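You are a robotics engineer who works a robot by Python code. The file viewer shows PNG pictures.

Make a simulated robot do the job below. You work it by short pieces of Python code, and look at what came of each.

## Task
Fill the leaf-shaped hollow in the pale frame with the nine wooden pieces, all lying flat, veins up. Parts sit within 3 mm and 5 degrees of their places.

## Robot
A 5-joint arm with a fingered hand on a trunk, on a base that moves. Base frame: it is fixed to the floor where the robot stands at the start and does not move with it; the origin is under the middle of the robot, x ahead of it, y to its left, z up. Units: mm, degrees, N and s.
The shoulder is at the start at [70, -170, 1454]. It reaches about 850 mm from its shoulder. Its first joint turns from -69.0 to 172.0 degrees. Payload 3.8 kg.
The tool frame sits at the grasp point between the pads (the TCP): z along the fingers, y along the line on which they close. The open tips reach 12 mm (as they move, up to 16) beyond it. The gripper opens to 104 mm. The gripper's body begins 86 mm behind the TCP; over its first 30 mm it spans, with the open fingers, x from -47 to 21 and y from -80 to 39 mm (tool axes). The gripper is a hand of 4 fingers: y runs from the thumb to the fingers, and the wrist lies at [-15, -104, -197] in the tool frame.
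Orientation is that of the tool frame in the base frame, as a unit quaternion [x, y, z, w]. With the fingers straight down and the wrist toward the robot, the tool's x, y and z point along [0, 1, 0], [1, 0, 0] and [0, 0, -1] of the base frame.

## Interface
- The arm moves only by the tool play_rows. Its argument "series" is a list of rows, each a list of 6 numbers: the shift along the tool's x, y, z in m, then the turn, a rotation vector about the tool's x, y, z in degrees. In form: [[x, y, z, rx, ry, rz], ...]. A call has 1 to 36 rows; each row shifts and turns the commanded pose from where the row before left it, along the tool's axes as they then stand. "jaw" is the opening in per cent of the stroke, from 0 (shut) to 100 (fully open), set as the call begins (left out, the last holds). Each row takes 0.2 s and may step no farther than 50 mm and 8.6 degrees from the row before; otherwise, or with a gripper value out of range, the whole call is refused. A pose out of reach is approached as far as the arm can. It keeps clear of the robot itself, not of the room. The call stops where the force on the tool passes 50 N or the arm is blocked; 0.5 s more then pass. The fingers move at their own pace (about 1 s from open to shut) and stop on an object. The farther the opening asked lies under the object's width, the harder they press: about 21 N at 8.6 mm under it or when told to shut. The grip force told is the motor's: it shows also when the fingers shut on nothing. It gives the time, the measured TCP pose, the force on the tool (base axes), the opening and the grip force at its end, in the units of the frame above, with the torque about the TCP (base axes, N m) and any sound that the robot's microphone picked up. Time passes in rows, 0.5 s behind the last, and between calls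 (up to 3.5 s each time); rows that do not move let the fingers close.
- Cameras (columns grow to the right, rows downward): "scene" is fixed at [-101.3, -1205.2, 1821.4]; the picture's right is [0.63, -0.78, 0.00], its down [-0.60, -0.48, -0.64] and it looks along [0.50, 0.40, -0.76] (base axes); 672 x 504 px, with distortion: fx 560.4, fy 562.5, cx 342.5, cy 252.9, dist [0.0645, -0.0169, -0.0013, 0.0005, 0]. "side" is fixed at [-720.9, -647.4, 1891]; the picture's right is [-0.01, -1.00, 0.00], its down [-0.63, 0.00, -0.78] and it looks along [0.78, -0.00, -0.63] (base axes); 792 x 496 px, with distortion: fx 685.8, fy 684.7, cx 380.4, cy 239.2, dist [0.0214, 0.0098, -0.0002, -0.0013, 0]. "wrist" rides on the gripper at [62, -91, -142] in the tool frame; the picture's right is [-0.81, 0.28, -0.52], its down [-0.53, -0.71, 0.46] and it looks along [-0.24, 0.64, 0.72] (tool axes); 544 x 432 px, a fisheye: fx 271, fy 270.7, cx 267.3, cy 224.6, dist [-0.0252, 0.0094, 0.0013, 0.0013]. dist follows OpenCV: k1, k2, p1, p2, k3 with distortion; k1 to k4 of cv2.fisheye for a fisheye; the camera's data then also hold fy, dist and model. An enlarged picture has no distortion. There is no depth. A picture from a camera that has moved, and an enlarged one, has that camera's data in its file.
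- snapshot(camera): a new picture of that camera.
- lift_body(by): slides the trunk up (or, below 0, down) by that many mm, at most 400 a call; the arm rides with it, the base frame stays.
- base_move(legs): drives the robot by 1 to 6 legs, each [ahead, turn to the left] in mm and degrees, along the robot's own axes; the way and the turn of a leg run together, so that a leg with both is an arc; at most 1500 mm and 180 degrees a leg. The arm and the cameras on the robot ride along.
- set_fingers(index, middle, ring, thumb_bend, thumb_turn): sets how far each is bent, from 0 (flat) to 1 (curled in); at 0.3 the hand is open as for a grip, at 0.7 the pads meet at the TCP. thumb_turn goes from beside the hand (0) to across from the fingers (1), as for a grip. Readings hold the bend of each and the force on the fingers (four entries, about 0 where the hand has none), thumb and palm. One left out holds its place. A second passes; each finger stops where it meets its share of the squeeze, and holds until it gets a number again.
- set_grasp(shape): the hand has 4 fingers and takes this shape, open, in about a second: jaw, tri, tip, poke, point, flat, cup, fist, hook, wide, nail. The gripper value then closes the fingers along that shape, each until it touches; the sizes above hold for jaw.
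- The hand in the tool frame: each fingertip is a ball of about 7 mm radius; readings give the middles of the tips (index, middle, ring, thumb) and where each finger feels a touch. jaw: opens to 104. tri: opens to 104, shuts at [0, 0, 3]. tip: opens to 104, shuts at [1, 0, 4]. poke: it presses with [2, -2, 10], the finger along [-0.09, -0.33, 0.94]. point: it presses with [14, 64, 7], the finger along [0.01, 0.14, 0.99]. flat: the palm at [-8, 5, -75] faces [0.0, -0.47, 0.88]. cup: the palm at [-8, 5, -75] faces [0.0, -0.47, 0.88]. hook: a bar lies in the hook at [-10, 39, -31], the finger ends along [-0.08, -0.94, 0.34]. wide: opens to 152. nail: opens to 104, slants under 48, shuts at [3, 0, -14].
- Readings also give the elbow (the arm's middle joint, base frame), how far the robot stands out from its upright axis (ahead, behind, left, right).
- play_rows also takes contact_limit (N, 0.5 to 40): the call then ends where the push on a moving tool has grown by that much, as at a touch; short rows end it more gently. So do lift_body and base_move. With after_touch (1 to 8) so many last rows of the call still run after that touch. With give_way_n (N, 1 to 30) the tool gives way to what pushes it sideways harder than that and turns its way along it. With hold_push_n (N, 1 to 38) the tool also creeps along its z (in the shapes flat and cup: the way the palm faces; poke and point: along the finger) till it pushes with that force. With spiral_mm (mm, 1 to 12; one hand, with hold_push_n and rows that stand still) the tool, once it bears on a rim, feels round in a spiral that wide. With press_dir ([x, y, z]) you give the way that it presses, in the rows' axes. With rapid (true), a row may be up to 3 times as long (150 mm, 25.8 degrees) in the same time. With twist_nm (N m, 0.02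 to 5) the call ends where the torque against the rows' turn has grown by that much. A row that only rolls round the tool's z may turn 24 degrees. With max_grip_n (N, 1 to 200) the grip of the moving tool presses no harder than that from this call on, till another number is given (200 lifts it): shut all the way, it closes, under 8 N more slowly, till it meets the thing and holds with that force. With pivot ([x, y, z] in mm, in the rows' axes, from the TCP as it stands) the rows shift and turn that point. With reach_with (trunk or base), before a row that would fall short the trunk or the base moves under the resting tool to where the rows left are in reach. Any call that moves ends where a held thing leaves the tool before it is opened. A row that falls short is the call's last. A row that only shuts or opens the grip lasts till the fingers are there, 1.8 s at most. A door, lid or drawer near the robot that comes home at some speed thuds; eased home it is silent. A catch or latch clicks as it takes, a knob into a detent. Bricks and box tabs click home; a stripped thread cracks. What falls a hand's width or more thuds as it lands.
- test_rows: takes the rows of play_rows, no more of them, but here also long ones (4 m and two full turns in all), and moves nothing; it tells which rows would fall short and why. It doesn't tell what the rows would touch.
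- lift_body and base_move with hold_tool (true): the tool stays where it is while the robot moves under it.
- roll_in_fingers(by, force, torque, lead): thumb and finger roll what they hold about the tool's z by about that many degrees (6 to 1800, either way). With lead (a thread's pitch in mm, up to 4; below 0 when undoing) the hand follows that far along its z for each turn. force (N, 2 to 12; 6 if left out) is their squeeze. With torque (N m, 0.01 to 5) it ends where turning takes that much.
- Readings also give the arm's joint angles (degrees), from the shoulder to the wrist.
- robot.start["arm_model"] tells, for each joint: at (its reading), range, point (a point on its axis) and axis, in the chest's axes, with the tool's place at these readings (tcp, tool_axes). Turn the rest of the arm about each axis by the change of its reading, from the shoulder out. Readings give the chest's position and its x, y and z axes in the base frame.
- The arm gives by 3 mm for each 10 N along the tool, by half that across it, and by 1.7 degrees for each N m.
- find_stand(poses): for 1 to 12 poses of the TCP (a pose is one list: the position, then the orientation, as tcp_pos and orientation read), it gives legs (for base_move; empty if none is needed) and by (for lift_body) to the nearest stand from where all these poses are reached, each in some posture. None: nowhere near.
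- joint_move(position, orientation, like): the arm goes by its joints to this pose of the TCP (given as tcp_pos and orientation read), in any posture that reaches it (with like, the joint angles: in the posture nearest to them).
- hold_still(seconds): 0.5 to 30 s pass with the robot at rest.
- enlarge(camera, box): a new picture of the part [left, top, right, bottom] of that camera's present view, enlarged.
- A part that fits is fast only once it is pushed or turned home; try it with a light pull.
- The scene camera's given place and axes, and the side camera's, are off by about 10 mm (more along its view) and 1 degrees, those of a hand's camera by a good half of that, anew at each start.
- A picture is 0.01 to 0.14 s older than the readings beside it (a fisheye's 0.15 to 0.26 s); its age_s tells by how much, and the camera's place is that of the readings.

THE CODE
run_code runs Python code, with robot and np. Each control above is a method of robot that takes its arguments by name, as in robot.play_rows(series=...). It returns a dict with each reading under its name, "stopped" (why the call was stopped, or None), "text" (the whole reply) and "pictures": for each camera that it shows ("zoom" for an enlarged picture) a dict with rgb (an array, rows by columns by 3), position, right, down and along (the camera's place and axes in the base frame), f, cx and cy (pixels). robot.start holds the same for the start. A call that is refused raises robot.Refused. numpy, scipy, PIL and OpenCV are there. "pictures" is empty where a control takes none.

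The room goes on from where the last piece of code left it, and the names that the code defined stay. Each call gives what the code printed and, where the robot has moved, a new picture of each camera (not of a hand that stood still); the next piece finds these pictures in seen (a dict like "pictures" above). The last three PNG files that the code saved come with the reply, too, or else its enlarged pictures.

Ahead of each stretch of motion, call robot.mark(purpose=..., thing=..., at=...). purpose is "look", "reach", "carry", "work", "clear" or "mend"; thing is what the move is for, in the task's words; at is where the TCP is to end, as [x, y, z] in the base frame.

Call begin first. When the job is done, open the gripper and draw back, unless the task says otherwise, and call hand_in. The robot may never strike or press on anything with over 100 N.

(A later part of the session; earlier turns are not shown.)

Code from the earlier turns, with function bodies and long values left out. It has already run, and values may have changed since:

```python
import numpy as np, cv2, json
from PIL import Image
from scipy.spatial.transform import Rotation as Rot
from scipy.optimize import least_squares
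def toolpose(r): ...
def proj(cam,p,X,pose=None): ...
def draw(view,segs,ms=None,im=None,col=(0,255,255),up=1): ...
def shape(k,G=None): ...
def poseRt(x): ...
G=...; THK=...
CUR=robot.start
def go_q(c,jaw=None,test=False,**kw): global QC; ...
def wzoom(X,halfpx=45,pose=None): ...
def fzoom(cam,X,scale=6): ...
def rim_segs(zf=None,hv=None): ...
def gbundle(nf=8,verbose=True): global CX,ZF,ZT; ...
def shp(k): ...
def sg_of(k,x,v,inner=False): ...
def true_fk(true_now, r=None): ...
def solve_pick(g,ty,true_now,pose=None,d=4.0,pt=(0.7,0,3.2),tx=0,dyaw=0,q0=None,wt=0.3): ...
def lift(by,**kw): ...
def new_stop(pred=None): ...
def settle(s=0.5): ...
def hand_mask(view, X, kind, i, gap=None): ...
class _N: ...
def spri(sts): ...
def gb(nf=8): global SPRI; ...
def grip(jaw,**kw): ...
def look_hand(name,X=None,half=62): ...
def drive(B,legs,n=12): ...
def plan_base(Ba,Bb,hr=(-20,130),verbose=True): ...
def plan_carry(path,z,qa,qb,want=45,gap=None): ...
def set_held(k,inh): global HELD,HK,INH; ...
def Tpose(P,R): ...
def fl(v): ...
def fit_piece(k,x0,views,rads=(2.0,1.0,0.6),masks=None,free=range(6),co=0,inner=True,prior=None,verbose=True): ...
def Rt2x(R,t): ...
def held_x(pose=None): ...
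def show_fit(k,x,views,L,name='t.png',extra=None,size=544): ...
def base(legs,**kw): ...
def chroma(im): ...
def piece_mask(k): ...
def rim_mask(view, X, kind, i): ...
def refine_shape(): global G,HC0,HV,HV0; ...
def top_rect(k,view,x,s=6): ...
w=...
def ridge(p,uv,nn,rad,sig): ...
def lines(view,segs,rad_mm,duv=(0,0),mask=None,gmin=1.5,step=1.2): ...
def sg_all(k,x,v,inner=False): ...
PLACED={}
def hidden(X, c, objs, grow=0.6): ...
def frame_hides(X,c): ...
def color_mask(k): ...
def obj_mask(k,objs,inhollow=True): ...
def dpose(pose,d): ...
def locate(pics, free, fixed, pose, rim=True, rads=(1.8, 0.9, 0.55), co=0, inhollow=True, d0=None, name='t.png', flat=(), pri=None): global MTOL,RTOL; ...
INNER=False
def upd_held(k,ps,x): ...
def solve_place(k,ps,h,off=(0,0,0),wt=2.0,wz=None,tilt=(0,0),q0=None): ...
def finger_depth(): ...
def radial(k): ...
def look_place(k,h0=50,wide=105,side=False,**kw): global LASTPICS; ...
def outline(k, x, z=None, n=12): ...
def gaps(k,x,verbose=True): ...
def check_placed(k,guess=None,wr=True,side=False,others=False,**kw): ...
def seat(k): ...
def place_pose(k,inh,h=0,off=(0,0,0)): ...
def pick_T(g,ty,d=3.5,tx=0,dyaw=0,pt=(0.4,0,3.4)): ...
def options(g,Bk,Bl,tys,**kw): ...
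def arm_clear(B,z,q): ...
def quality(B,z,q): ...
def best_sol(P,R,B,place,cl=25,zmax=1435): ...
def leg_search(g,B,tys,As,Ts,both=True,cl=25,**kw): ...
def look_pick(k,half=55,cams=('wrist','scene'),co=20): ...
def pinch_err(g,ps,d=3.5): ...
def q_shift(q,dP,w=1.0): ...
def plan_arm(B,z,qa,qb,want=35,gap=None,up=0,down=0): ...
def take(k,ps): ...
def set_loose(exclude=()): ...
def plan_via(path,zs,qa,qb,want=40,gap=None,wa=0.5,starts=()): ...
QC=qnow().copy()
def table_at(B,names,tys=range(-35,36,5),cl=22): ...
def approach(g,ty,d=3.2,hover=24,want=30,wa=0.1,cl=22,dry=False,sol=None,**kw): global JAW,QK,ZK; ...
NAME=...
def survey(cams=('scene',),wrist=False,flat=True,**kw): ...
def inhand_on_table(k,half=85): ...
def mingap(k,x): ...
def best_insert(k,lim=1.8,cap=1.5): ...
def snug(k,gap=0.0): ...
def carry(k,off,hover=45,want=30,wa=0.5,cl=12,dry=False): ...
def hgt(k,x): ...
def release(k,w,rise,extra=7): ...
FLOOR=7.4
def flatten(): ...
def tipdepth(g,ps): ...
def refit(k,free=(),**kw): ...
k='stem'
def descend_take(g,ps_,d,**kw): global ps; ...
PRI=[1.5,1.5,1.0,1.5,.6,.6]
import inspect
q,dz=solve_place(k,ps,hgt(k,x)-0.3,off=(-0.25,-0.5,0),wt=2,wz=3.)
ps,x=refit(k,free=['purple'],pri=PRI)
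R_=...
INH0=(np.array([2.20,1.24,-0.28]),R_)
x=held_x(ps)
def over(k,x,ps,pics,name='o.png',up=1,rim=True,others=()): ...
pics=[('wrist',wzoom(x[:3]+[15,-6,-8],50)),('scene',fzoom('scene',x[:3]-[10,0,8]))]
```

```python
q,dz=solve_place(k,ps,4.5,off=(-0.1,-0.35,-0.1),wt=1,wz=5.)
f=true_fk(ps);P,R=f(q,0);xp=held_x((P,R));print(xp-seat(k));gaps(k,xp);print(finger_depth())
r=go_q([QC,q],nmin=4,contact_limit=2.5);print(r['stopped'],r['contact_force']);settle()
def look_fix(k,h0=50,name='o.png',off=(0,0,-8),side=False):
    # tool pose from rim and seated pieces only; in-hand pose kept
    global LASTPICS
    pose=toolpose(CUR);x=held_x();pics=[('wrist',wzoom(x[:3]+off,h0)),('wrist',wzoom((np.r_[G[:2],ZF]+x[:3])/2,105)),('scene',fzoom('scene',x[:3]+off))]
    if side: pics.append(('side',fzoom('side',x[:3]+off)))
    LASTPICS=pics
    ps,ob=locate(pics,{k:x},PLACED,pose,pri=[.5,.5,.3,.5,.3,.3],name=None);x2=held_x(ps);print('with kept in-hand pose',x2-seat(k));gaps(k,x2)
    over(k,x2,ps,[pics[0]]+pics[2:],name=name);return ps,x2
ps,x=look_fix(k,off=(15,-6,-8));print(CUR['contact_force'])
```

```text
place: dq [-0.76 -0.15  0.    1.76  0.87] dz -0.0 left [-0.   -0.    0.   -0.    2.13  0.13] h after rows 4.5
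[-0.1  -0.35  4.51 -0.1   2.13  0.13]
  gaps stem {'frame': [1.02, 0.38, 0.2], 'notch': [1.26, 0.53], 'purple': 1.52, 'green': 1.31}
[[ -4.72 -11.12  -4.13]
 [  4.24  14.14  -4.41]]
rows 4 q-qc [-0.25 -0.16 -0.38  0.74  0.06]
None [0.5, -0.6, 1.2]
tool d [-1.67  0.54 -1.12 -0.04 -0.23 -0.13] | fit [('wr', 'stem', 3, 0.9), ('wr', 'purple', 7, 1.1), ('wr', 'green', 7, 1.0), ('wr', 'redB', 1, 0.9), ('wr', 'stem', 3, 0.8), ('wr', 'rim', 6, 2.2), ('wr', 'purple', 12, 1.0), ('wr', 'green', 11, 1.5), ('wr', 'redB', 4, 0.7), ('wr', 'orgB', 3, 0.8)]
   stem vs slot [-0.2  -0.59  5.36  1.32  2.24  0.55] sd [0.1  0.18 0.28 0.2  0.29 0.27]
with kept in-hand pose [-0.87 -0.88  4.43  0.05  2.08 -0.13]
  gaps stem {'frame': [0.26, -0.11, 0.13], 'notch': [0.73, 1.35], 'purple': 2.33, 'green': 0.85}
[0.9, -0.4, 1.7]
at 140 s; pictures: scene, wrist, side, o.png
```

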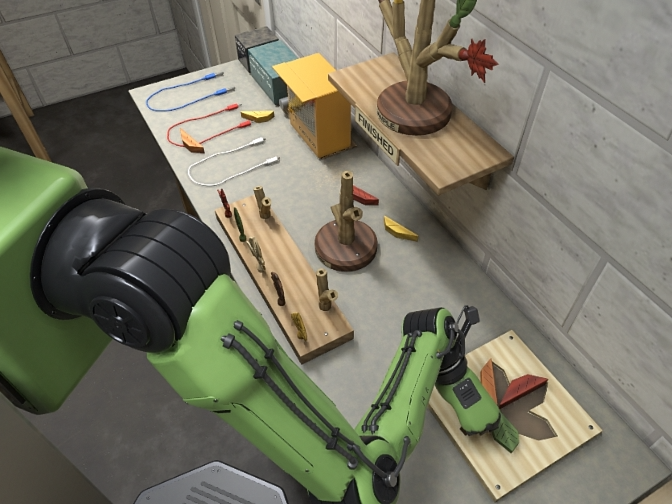

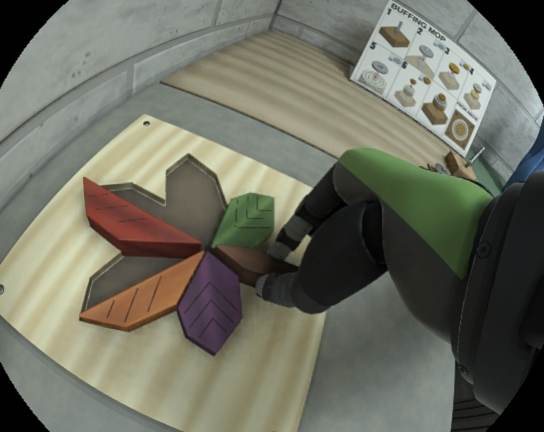

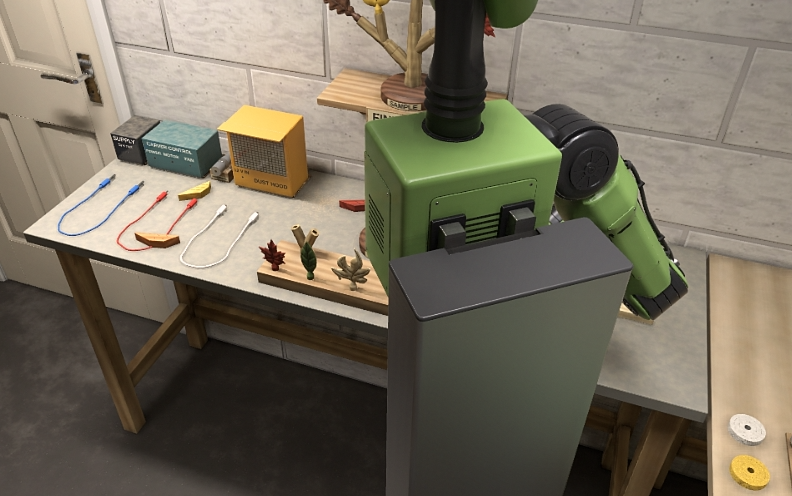

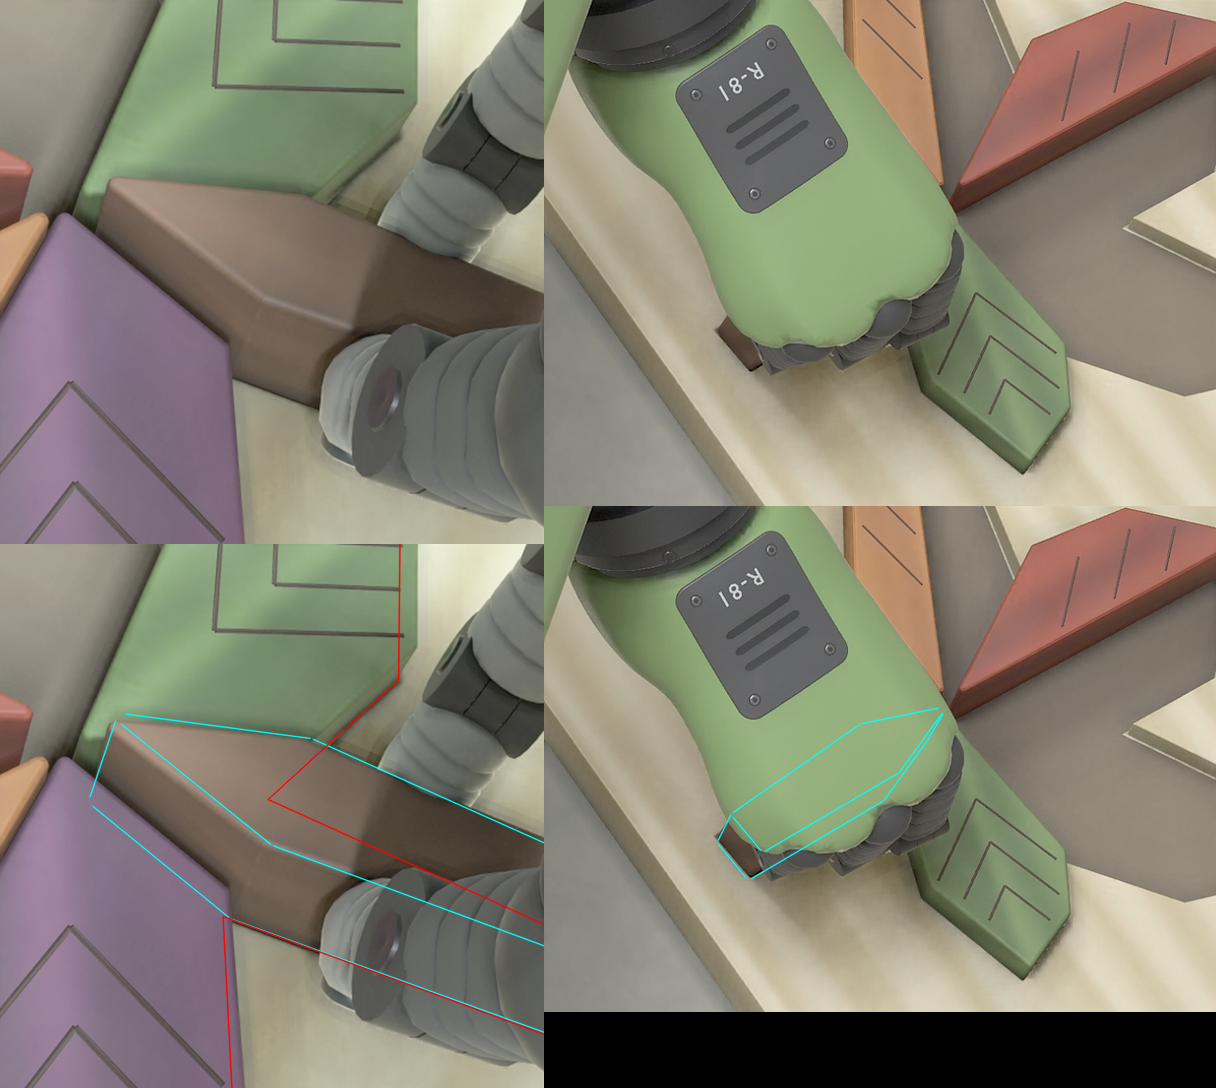

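```python
q,dz=solve_place(k,ps,1.0,off=(0.0,-0.5,-0.1),wt=1,wz=5.)
r=go_q([QC,q],nmin=4,contact_limit=2.5);print(r['stopped'],r['contact_force']);settle()
ps,x=look_fix(k,off=(15,-6,-8));print(CUR['contact_force'],CUR['torque'] if 'torque' in CUR else list(CUR.keys()))
```

```text
place: dq [ 0.5  -0.33 -0.99  0.42 -0.28] dz -0.0 left [-0.   -0.    0.   -0.    2.37  0.1 ] h after rows 1.0
STOPPED clock: 141.1
tcp_pos: [366.5, -1138.7, 888.1]
orientation: [0.978, -0.175, 0.113, 0.014]
contact_force: [1.1, -2.2, 0.5]
torque: [-0.04, 0.03, 0.02]
finger_gap: 10.8
grasp_force: 8.1
shape: tip
bend: [0.64, 1.0, 1.0, 0.66, 1.0]
finger forces: [8.4, 0.0, 0.0, 0.0, 7.4, 0.0]
fingertips: [[0.8, 13.6, 3.7], [-8.6, -1.6, -59.6], [-25.2, -3.6, -65.7], [-0.7, -13.0, 3.4]]
touch: [[0.8, 8.8, 3.7], -, -, [0.9, -7.8, 3.1]]
joint angles: [-7.9, 35.4, 0.0, 87.7, 0.0, -94.5, 133.3]
elbow: [76.8, -1083.0, 1152.6]
joints allow a turn about the tool's z of: [0.0, 0.0]
trunk travel left (down, up): [-880.0, 60.0]
robot x, y, heading: [-95.7, -757.9, 18.2]
stands out: [422.0, 272.0, 309.0, 541.0]
chest position: [-95.4, -756.9, 1427.8]
chest axes: [[0.9498, 0.3129, 0.0], [-0.3129, 0.9498, 0.0003], [0.0001, -0.0003, 1.0]]
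stopped in row 4: the force on the tool changed by as much as was asked; the commanded pose now lies on the row's line, as far along as the tool got
stopped in row 4: the force on the tool changed by as much as was asked; the commanded pose now lies on the row's line, as far along as the tool got [1.1, -2.2, 0.5]
tool d [-1.78  0.77 -1.01 -0.11 -0.17 -0.16] | fit [('wr', 'stem', 2, 1.3), ('wr', 'purple', 6, 1.1), ('wr', 'green', 7, 1.0), ('wr', 'redB', 1, 1.0), ('wr', 'stem', 2, 1.1), ('wr', 'rim', 6, 2.0), ('wr', 'purple', 11, 0.8), ('wr', 'green', 11, 1.5), ('wr', 'redB', 4, 0.7), ('wr', 'orgB', 3, 0.9), ('sc', 'stem', 1, 2.3)]
   stem vs slot [0.91 0.34 4.36 2.27 2.67 0.92] sd [0.27 0.15 0.24 0.2  0.29 0.27]
with kept in-hand pose [-0.08 -0.75  3.04  0.05  2.23 -0.11]
  gaps stem {'frame': [0.71, 0.59, 0.56], 'notch': [0.93, 0.72], 'purple': 1.7, 'green': 1.04}
[2.1, -1.4, 2.1] [-0.04, 0.03, 0.03]
at 142 s; pictures: scene, wrist, side, o.png
```

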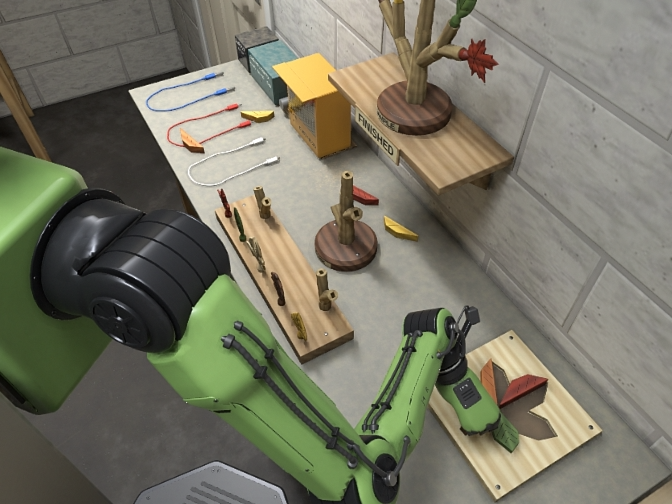

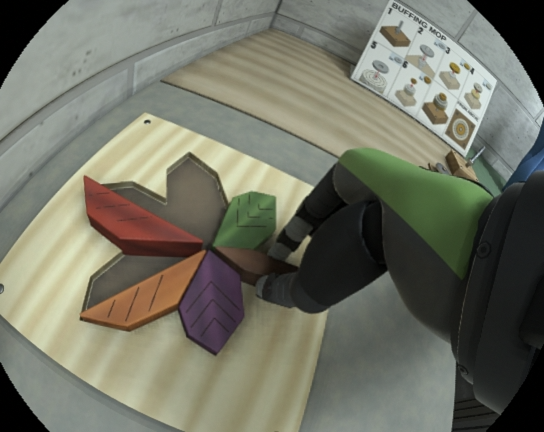

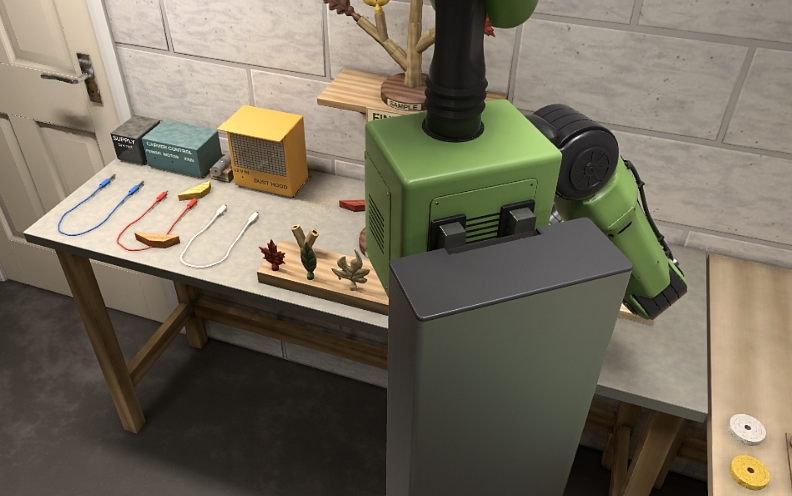

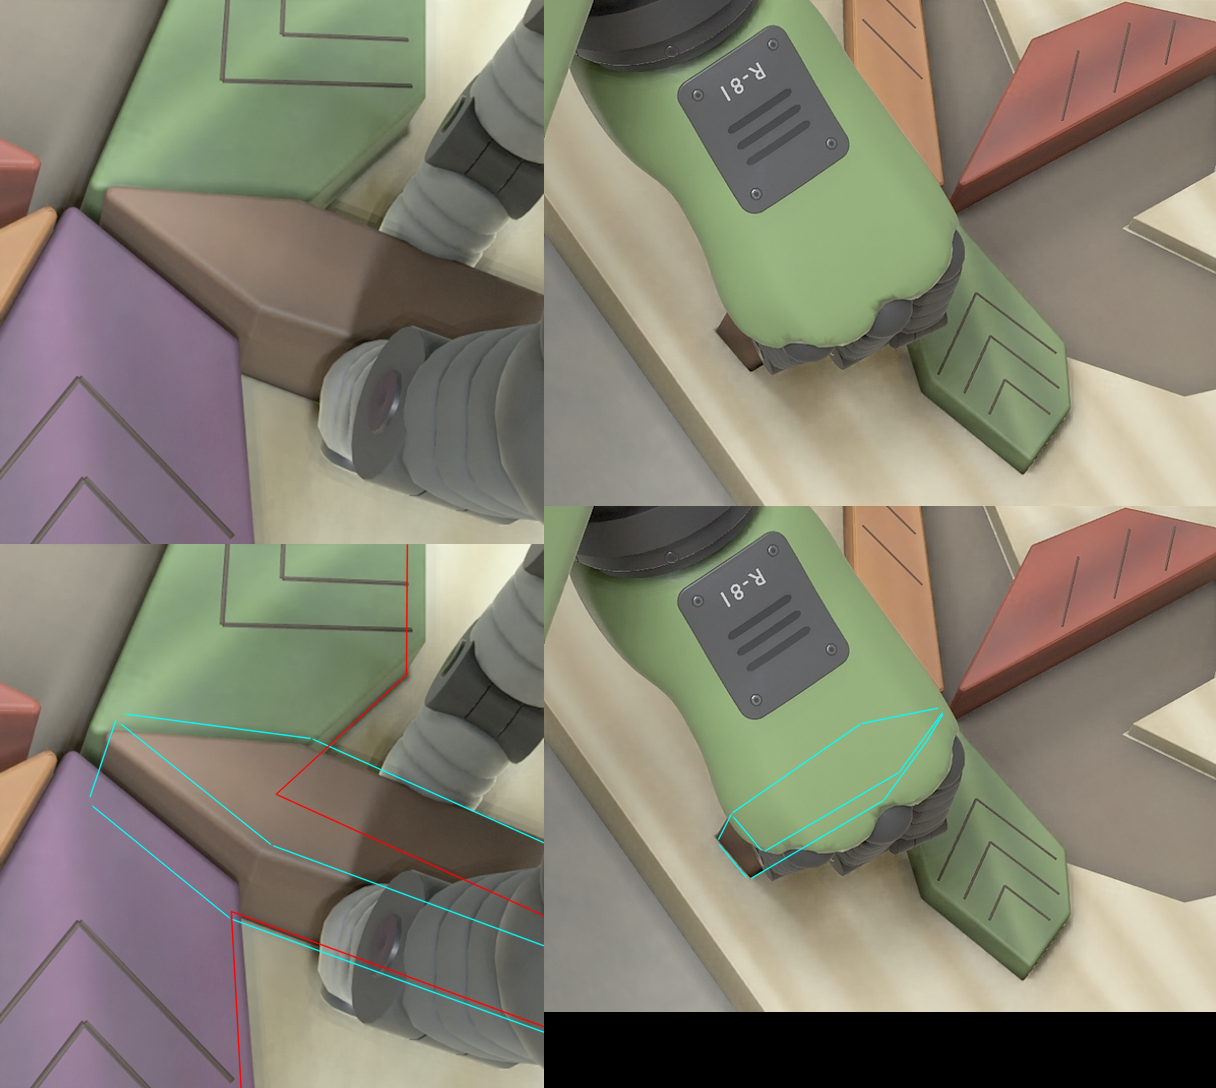

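```python
pics=LASTPICS
pz=pics[2][1];im=pz['rgb'][290:400,150:260];g_=np.uint8(255*(im/255.)**0.55);big=cv2.resize(g_,None,fx=8,fy=8,interpolation=cv2.INTER_CUBIC)
v=('scene',pz,ps)
def dr(big,sg,col):
    for A,B,kk,i in sg:
        uv=(proj('scene',pz,np.array([A,B]),ps)-[150,290]+.5)*8-.5;cv2.line(big,tuple(np.int32(uv[0]*16)),tuple(np.int32(uv[1]*16)),col,1,cv2.LINE_AA,4)
b2=big.copy();dr(b2,sg_all(k,x,v,True),(0,255,255));dr(b2,rim_segs(),(255,0,0))
Image.fromarray(np.hstack([big,b2])).save('e.png')
print(INNER)
INNER=True
p2,ob=locate(pics,{k:x+[0,0,0,0,1,3]},PLACED,toolpose(CUR),pri=[1,1,1,1.5,2,4],name='t.png')
INNER=False
R_,t_=poseRt(ob[k]);print('bottom corner heights over floor',(np.c_[shape(k),np.full(5,-THK[k])]@R_.T+t_)[:,2]-(ZF-FLOOR));gaps(k,ob[k])
```

```text
False
tool d [-1.78  0.75 -1.02 -0.11 -0.15 -0.15] | fit [('wr', 'stem', 5, 0.5), ('wr', 'purple', 7, 1.2), ('wr', 'green', 8, 1.0), ('wr', 'redB', 1, 1.0), ('wr', 'stem', 5, 0.6), ('wr', 'rim', 6, 2.0), ('wr', 'purple', 14, 1.0), ('wr', 'green', 12, 1.5), ('wr', 'redB', 5, 0.6), ('wr', 'orgB', 4, 0.8), ('sc', 'stem', 1, 0.3)]
   stem vs slot [ 1.17 -0.36  3.23 -0.3   2.24  5.65] sd [0.17 0.33 0.48 0.58 0.7  1.04]
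bottom corner heights over floor [-1.22  1.54  6.85  7.    1.6 ]
  gaps stem {'frame': [0.44, -0.28, 0.04], 'notch': [1.25, 1.11], 'purple': 2.11, 'green': 1.26}
at 142 s; pictures: e.png, t.png
```

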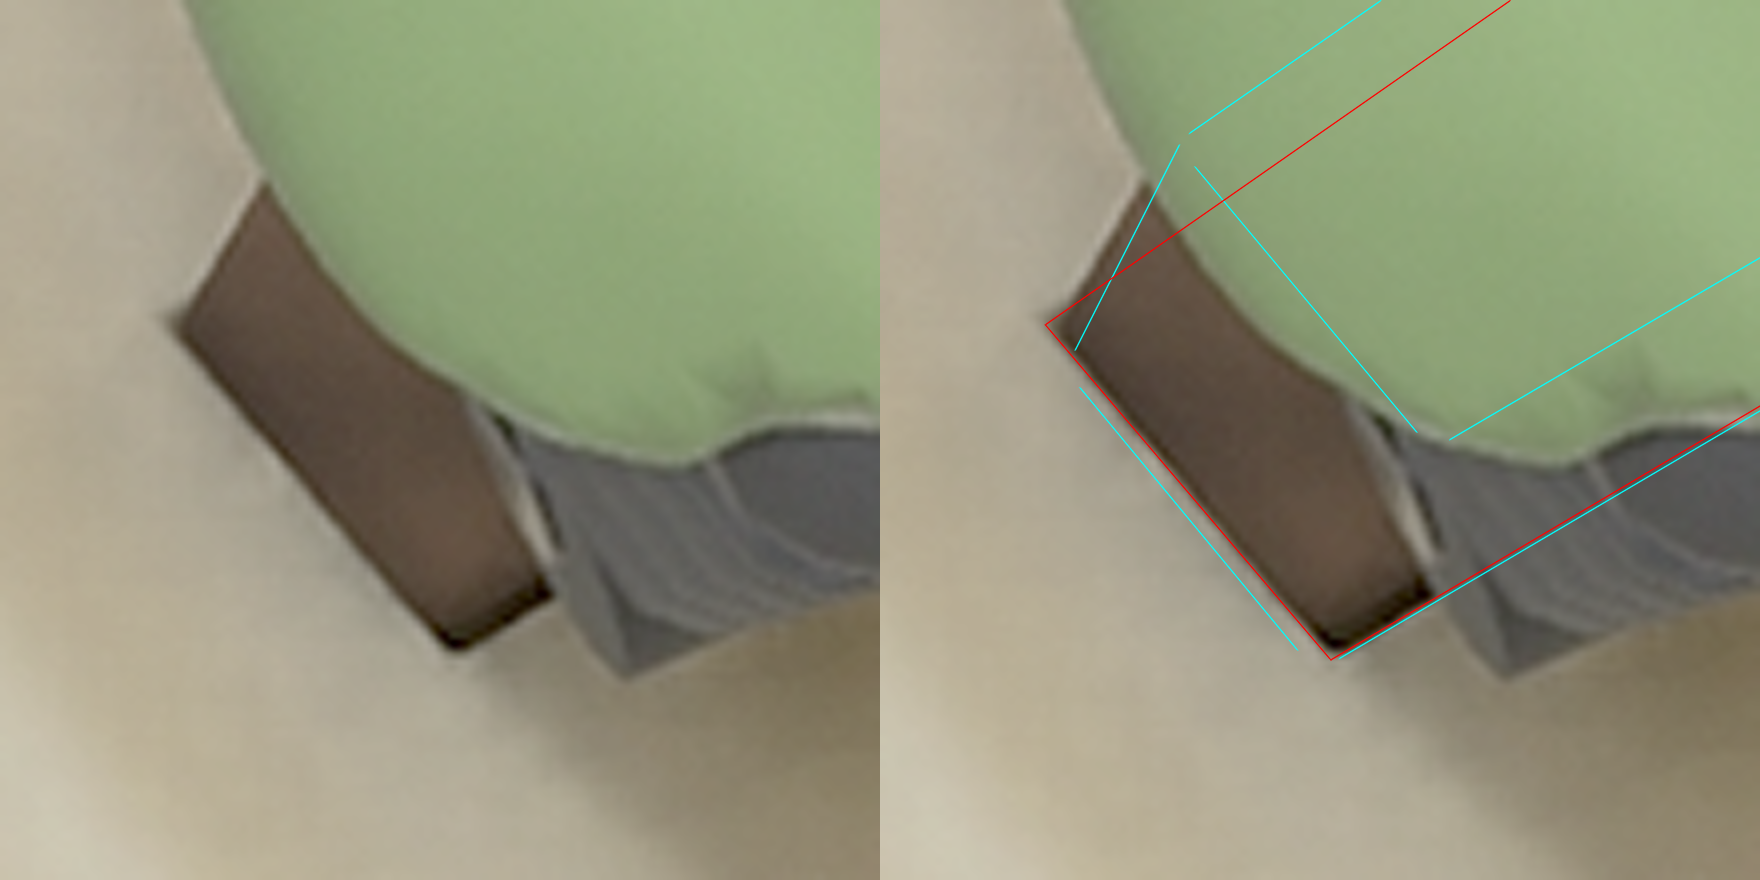

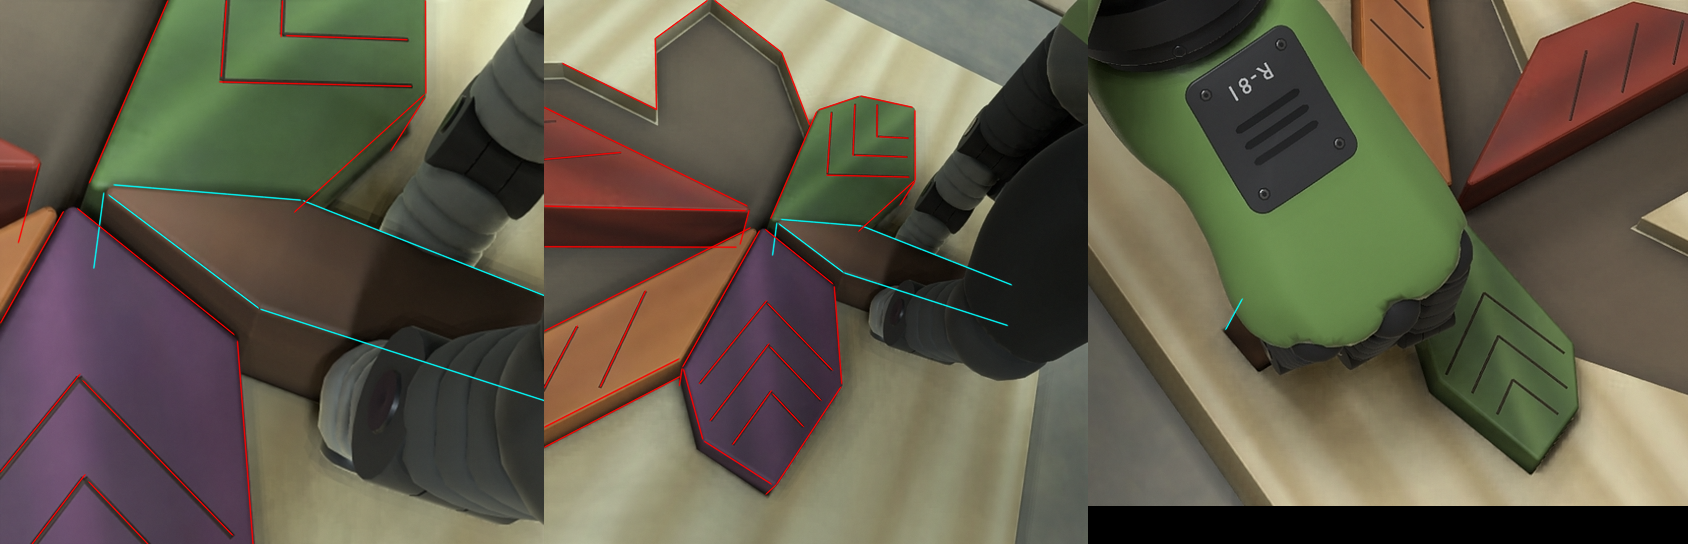

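```python
def solve_shift(ps,d,yaw=0,wr=1.0,q0=None,dzw=None,about=None):
    # joint solution that shifts the point 'about' (default: the TCP) by d (base frame) and turns by yaw about z, tilt as little as possible
    f=true_fk(ps);P0,R0=ps;a=np.zeros(3) if about is None else R0.T@(about-P0);q0=QC if q0 is None else q0
    def res(x):
        P,R=f(x[:5],x[5]);rv=np.degrees(Rot.from_matrix(R@R0.T).as_rotvec())
        return np.r_[(P+R@a-P0-R0@a-d)*10,rv[:2]*wr,(rv[2]-yaw)*8,(x[:5]-q0)*0.05,x[5]*(100 if dzw is None else dzw)]
    s=least_squares(res,np.r_[q0,0]);r=res(s.x);print('shift dq',s.x[:5]-QC,'dz',round(s.x[5],1),'err',r[:3]/10,'tilt',r[3:5]/wr);return s.x[:5] if dzw is None else (s.x[:5],s.x[5])
ax=np.array([0.946,-0.324,0])
q1=solve_shift(ps,ax*1.7);q2=solve_shift(ps,ax*1.5+[0,0,-2.8])
robot.mark(purpose='work',thing=NAME[k],at=fl(ps[0]+ax*1.5+[0,0,-2.8]))
r=go_q([QC,q1],nmin=2);print(r['contact_force'])
r=go_q([QC,q2],nmin=3,contact_limit=3.5);print(r['stopped'],r['contact_force']);settle();print(CUR['contact_force'])
def look_free(k,x0,pri=[1.5,1.5,2,1.5,2,4],h0=50,off=(0,0,-8),side=False):
    global INNER,LASTPICS
    pose=toolpose(CUR);pics=[('wrist',wzoom(x0[:3]+off,h0)),('wrist',wzoom((np.r_[G[:2],ZF]+x0[:3])/2,105)),('scene',fzoom('scene',x0[:3]+off))]
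    if side: pics.append(('side',fzoom('side',x0[:3]+off)))
    LASTPICS=pics;INNER=True
    try: p2,ob=locate(pics,{k:x0},{a:b for a,b in PLACED.items() if a!=k},pose,pri=pri)
    finally: INNER=False
    R_,t_=poseRt(ob[k]);V=shape(k);print('bottom corner heights over floor',(np.c_[V,np.full(len(V),-THK[k])]@R_.T+t_)[:,2]-(ZF-FLOOR));gaps(k,ob[k]);return p2,ob[k]
ps,x=look_free(k,seat(k)+[1,-0.5,1.5,0,1.5,2.5],off=(15,-6,-8))
```

```text
shift dq [ 0.29  0.01 -0.35  0.12 -0.17] dz -0.0 err [-0. -0.  0.] tilt [ 0.01 -0.  ]
shift dq [ 0.36 -0.17 -0.88  0.64 -0.2 ] dz -0.0 err [-0. -0.  0.] tilt [0.21 0.01]
rows 2 q-qc [-0.09 -0.01  0.05 -0.12 -0.03]
[-0.3, -1.2, -0.1]
rows 3 q-qc [ 0.24 -0.03 -0.22 -0.04 -0.2 ]
None [-1.6, -1.7, 0.7]
[-1.7, -0.6, 0.0]
tool d [-1.89  0.33 -0.65 -0.21 -0.11 -0.15] | fit [('wr', 'stem', 4, 0.5), ('wr', 'purple', 7, 1.1), ('wr', 'green', 7, 1.1), ('wr', 'redB', 1, 1.1), ('wr', 'stem', 4, 0.5), ('wr', 'rim', 6, 1.9), ('wr', 'purple', 14, 0.9), ('wr', 'green', 12, 1.5), ('wr', 'redB', 5, 0.6), ('wr', 'orgB', 4, 0.8), ('sc', 'stem', 1, 0.3)]
   stem vs slot [ 2.47 -0.47  0.93 -0.1   1.11  1.28] sd [0.27 0.51 0.88 0.98 0.76 1.64]
bottom corner heights over floor [-0.25  0.38  1.77  1.95  0.57]
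  gaps stem {'frame': [1.3, 0.89, 0.07], 'notch': [1.3, 0.15], 'purple': 0.61, 'green': 0.83}
at 144 s; pictures: scene, wrist, side, t.png
```

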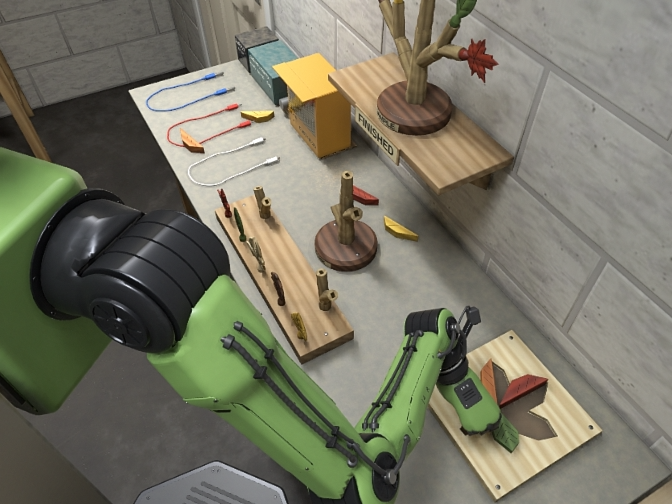

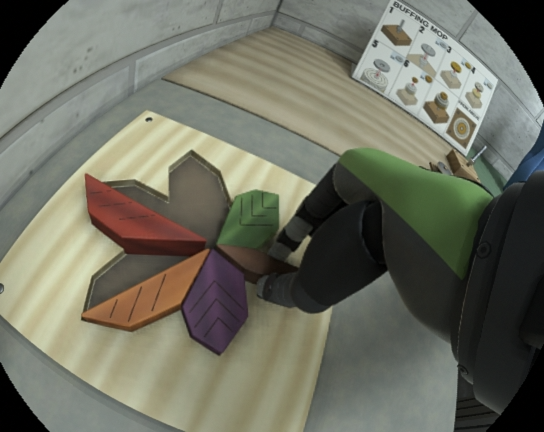

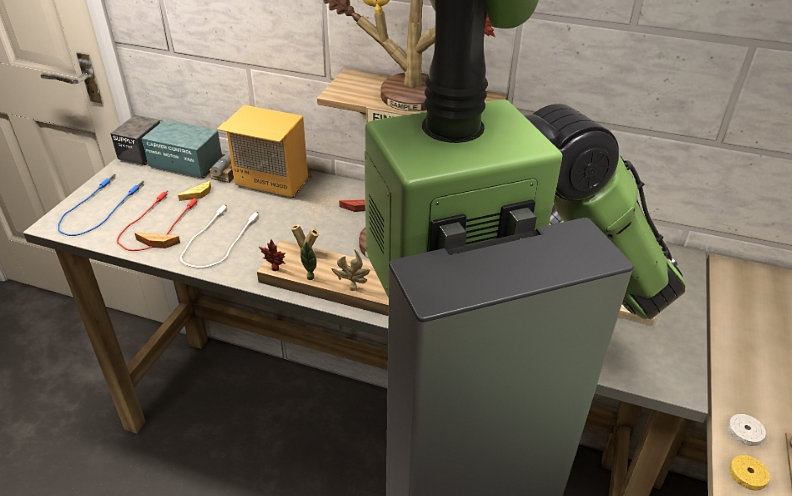

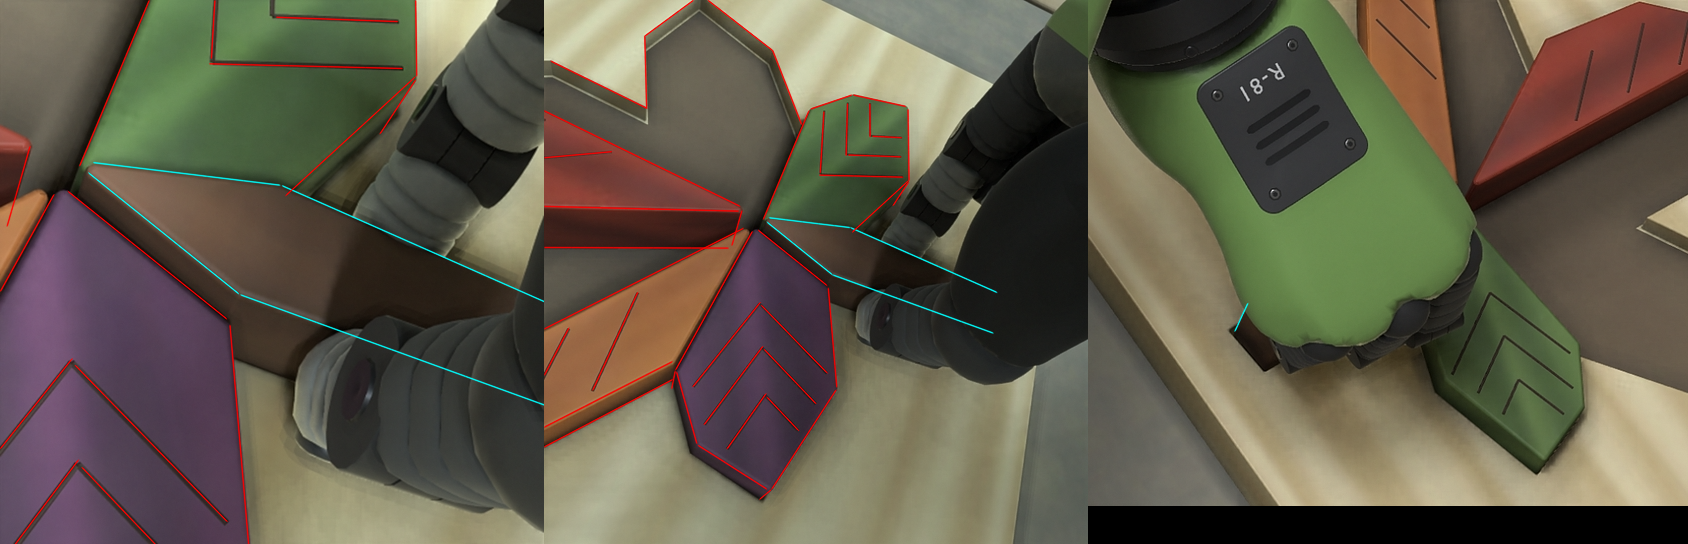

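```python
q1=solve_shift(ps,np.array([-2.0,0.45,-0.1]))
r=go_q([QC,q1],nmin=3);settle();print(CUR['contact_force'])
ps,x=look_free(k,seat(k)+[0.4,0,0.8,0,1,1],off=(15,-6,-8));print(w)
```

```text
shift dq [-0.37 -0.    0.4  -0.11  0.21] dz 0.0 err [ 0.  0. -0.] tilt [-0.03  0.  ]
rows 3 q-qc [ 0.2  -0.03 -0.22 -0.03 -0.11]
[-0.4, -1.1, 0.6]
tool d [-1.93  1.46 -1.74 -0.21 -0.12 -0.12] | fit [('wr', 'stem', 5, 0.5), ('wr', 'purple', 7, 1.0), ('wr', 'green', 7, 1.0), ('wr', 'redB', 1, 1.0), ('wr', 'orgB', 1, 1.4), ('wr', 'stem', 5, 0.5), ('wr', 'rim', 6, 2.0), ('wr', 'purple', 14, 1.0), ('wr', 'green', 12, 1.5), ('wr', 'redB', 5, 0.7), ('wr', 'orgB', 4, 0.8), ('sc', 'stem', 1, 0.3)]
   stem vs slot [ 0.8  -0.12 -0.   -0.53  0.41  0.88] sd [0.14 0.38 0.57 0.66 0.75 1.16]
bottom corner heights over floor [-0.72 -0.29  0.55  0.58 -0.27]
  gaps stem {'frame': [0.7, 1.0, 0.19], 'notch': [0.74, 0.66], 'purple': 1.59, 'green': 0.59}
[]
at 145 s; pictures: scene, wrist, side, t.png
```

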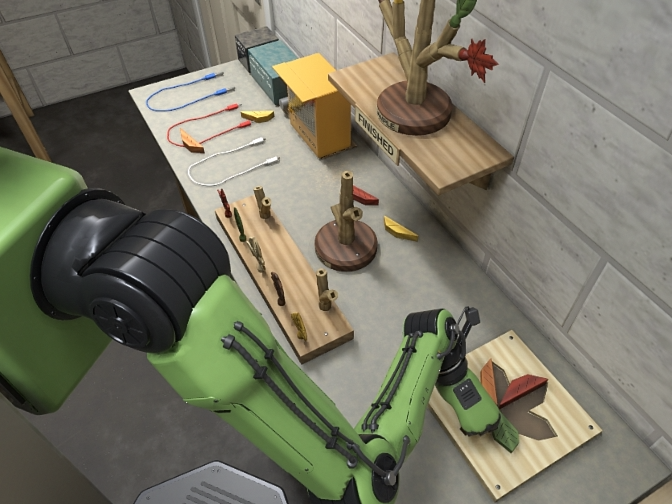

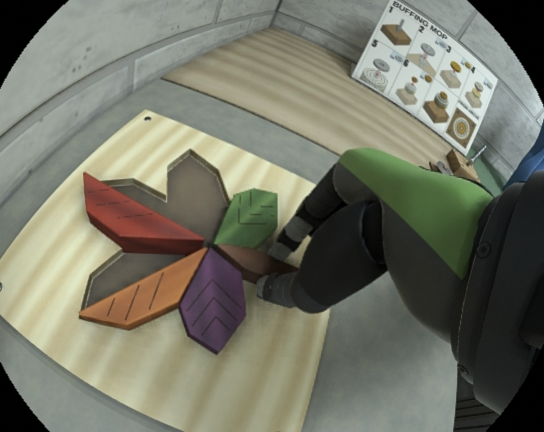

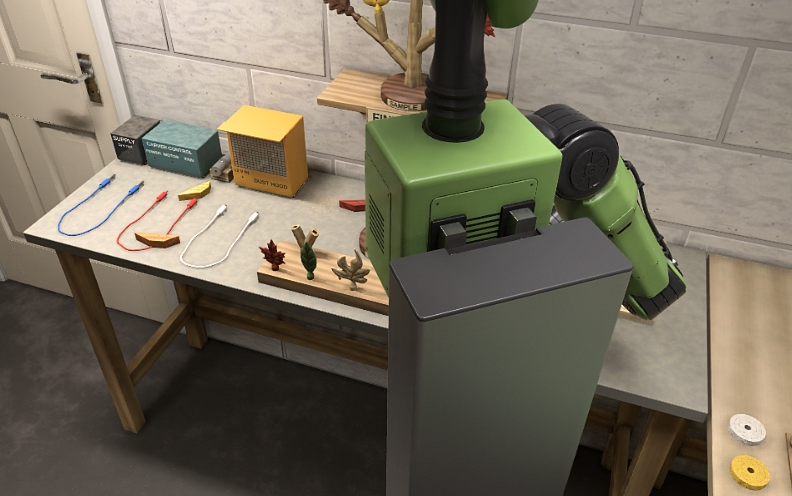

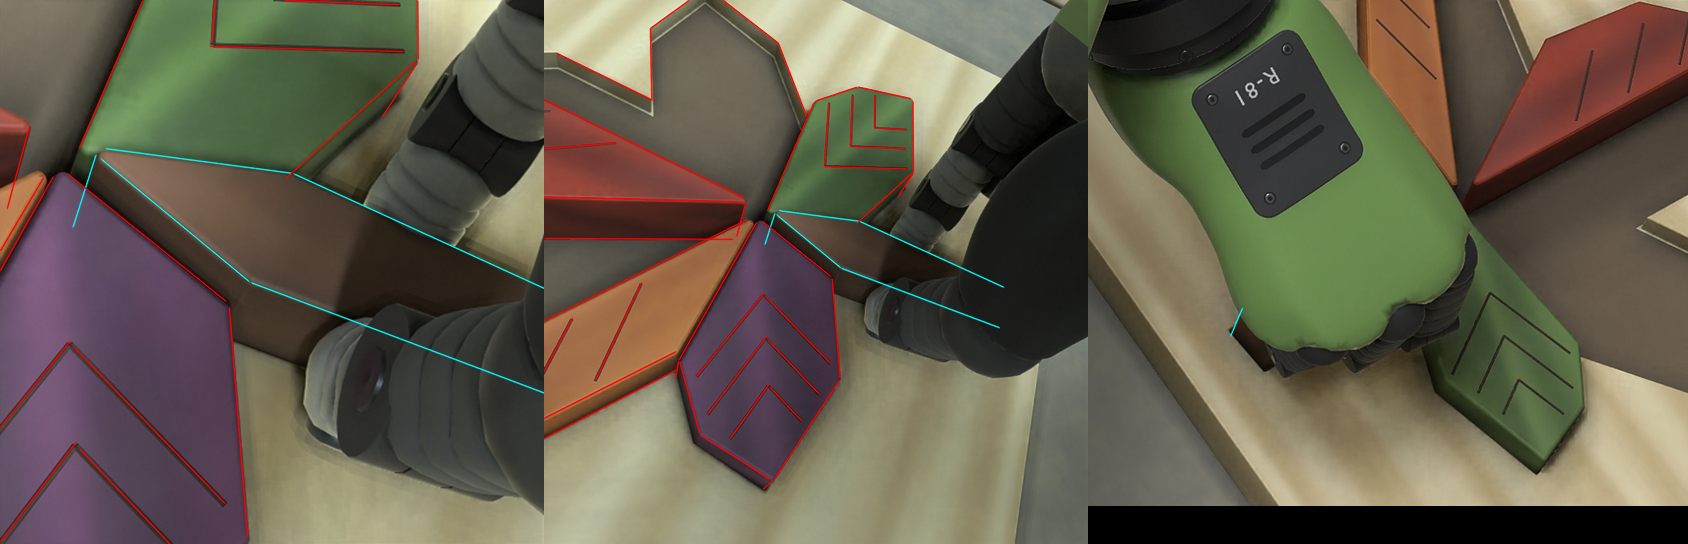

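```python
release(k,16.5,48);PLACED[k]=seat(k)+[0.8,-0.1,0,0,0,0]
INNER=True
ps=check_placed(k,guess=PLACED[k],others=True,pri=[2,2,1.5,2,1.5,1.5])
INNER=False
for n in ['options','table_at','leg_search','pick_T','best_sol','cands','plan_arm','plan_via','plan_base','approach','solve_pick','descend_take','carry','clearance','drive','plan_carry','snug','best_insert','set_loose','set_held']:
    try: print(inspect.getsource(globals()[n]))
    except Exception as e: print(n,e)
```

```text
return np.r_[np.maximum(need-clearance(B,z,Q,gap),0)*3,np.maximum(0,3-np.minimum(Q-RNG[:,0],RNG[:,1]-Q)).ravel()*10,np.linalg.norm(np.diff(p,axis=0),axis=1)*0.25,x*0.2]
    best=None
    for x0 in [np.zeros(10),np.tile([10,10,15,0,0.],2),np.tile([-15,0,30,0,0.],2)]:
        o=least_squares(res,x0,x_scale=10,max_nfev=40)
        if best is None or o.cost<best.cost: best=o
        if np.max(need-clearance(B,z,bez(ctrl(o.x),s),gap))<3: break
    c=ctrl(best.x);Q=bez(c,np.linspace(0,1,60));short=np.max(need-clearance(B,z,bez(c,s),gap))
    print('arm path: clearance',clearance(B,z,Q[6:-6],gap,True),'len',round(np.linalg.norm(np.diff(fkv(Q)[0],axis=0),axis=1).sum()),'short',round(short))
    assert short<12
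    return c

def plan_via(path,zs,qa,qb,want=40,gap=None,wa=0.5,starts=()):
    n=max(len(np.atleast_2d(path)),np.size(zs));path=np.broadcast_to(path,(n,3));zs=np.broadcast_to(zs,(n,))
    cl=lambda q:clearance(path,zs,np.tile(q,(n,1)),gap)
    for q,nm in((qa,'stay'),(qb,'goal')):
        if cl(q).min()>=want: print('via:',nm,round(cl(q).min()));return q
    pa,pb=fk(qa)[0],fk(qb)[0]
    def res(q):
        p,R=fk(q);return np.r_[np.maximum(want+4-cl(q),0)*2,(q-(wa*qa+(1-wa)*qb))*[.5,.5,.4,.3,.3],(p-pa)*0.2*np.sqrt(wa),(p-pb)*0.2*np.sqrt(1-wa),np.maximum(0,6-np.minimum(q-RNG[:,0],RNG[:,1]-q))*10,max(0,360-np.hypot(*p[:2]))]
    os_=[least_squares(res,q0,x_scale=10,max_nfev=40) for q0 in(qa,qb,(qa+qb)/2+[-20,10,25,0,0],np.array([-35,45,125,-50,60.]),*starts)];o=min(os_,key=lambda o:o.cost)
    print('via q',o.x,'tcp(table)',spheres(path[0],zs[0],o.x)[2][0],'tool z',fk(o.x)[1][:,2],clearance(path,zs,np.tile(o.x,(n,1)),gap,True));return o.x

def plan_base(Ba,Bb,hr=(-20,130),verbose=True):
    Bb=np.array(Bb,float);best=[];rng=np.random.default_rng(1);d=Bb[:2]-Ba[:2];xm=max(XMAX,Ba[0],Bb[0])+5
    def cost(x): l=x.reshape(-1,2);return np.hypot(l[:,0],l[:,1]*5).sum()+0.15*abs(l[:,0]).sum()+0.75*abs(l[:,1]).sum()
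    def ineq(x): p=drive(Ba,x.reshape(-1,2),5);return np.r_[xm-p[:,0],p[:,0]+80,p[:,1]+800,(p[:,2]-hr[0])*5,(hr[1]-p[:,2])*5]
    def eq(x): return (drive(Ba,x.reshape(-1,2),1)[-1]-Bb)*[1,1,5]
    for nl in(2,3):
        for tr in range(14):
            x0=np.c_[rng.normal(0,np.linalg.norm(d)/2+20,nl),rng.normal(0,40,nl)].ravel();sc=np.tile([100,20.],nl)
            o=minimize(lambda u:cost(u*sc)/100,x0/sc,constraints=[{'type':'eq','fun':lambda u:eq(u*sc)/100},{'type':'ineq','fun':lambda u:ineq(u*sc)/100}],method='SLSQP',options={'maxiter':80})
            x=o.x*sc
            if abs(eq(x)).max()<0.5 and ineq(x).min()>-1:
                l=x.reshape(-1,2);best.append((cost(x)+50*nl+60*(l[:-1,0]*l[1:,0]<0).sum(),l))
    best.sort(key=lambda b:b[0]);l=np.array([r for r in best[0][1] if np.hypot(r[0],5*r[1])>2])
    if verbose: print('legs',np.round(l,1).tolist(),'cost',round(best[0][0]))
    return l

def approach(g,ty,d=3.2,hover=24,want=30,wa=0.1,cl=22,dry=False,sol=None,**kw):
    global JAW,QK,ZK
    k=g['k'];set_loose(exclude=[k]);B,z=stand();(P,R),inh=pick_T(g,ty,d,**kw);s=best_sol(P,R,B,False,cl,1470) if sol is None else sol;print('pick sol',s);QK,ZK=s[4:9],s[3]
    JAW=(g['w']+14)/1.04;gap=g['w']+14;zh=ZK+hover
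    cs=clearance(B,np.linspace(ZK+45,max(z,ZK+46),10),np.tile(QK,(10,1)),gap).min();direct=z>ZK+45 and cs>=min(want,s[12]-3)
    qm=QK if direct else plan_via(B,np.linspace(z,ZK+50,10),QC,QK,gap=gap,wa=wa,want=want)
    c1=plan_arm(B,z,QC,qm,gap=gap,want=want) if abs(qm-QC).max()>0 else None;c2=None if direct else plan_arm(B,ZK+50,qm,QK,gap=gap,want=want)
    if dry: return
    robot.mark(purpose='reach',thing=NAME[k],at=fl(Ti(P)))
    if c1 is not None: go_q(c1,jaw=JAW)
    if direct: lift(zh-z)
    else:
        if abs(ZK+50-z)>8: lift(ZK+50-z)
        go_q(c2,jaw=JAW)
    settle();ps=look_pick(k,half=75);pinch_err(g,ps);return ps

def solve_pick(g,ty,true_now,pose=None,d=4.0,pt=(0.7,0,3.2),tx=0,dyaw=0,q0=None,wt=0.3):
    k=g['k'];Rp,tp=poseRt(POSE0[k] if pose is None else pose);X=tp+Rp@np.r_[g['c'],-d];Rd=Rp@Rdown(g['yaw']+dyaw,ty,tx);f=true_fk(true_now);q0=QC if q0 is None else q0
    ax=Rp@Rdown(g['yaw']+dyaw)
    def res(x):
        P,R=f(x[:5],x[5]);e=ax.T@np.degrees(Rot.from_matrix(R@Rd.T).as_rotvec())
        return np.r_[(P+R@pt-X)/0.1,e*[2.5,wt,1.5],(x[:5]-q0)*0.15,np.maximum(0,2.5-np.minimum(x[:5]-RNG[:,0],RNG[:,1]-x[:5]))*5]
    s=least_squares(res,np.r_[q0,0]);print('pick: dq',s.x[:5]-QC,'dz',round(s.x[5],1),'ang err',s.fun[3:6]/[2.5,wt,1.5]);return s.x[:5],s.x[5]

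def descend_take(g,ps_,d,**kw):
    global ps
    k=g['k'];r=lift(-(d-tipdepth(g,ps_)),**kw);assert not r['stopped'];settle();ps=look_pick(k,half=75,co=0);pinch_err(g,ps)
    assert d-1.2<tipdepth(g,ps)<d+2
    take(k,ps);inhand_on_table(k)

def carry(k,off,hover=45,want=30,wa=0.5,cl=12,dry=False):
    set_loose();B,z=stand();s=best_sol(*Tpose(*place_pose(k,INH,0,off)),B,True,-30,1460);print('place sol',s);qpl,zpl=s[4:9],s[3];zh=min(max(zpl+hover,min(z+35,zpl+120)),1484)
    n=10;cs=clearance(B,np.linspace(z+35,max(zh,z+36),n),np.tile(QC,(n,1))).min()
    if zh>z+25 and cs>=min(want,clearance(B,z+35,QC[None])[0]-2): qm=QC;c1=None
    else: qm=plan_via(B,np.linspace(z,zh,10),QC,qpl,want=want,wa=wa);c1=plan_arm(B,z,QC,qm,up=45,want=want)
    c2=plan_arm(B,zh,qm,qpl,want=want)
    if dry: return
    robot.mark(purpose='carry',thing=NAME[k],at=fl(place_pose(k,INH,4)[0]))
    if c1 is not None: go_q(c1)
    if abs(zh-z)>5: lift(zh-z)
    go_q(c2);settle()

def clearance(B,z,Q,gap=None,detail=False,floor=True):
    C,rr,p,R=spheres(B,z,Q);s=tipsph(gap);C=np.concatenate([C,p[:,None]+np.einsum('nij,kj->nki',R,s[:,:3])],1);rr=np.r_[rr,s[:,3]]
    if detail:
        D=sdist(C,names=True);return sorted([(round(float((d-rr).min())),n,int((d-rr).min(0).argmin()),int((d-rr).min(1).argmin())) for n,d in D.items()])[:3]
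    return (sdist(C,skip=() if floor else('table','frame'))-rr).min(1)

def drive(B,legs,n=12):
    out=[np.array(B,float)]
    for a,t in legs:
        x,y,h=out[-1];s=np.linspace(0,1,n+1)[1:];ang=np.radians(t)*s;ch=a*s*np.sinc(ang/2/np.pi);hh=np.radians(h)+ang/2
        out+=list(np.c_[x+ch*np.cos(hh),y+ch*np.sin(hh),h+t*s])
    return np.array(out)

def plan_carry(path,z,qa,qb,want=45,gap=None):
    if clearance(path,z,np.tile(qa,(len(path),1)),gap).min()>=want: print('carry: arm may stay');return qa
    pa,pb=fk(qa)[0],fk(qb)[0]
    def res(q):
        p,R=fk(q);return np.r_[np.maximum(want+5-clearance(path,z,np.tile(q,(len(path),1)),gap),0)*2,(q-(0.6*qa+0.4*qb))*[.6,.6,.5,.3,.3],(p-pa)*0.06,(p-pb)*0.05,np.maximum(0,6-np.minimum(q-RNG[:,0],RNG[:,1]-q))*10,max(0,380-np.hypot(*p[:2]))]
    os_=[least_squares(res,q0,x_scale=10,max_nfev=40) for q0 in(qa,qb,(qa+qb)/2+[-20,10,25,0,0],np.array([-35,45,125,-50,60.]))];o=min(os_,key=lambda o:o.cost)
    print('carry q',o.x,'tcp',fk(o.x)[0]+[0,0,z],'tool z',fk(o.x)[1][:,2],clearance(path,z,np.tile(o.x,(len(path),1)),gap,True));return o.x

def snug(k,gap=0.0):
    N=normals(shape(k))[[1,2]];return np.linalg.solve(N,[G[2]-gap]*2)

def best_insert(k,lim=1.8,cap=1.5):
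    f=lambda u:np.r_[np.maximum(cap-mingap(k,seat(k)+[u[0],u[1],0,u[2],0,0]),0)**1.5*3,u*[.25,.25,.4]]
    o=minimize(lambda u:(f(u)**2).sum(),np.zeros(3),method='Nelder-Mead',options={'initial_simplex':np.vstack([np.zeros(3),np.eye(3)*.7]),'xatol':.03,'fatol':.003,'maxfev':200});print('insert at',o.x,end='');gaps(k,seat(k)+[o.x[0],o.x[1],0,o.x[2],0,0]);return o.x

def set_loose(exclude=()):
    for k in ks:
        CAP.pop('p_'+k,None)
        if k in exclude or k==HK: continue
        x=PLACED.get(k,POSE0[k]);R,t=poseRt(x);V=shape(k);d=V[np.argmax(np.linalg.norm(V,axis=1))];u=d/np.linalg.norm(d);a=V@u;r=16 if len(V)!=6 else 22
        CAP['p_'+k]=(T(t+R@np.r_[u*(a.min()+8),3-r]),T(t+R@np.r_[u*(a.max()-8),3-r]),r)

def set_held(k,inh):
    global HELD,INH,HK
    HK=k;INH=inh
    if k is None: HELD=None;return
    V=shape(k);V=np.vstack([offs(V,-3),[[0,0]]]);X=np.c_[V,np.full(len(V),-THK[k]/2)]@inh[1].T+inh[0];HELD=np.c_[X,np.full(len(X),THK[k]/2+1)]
at 148 s; pictures: scene, wrist, side, t.png
```

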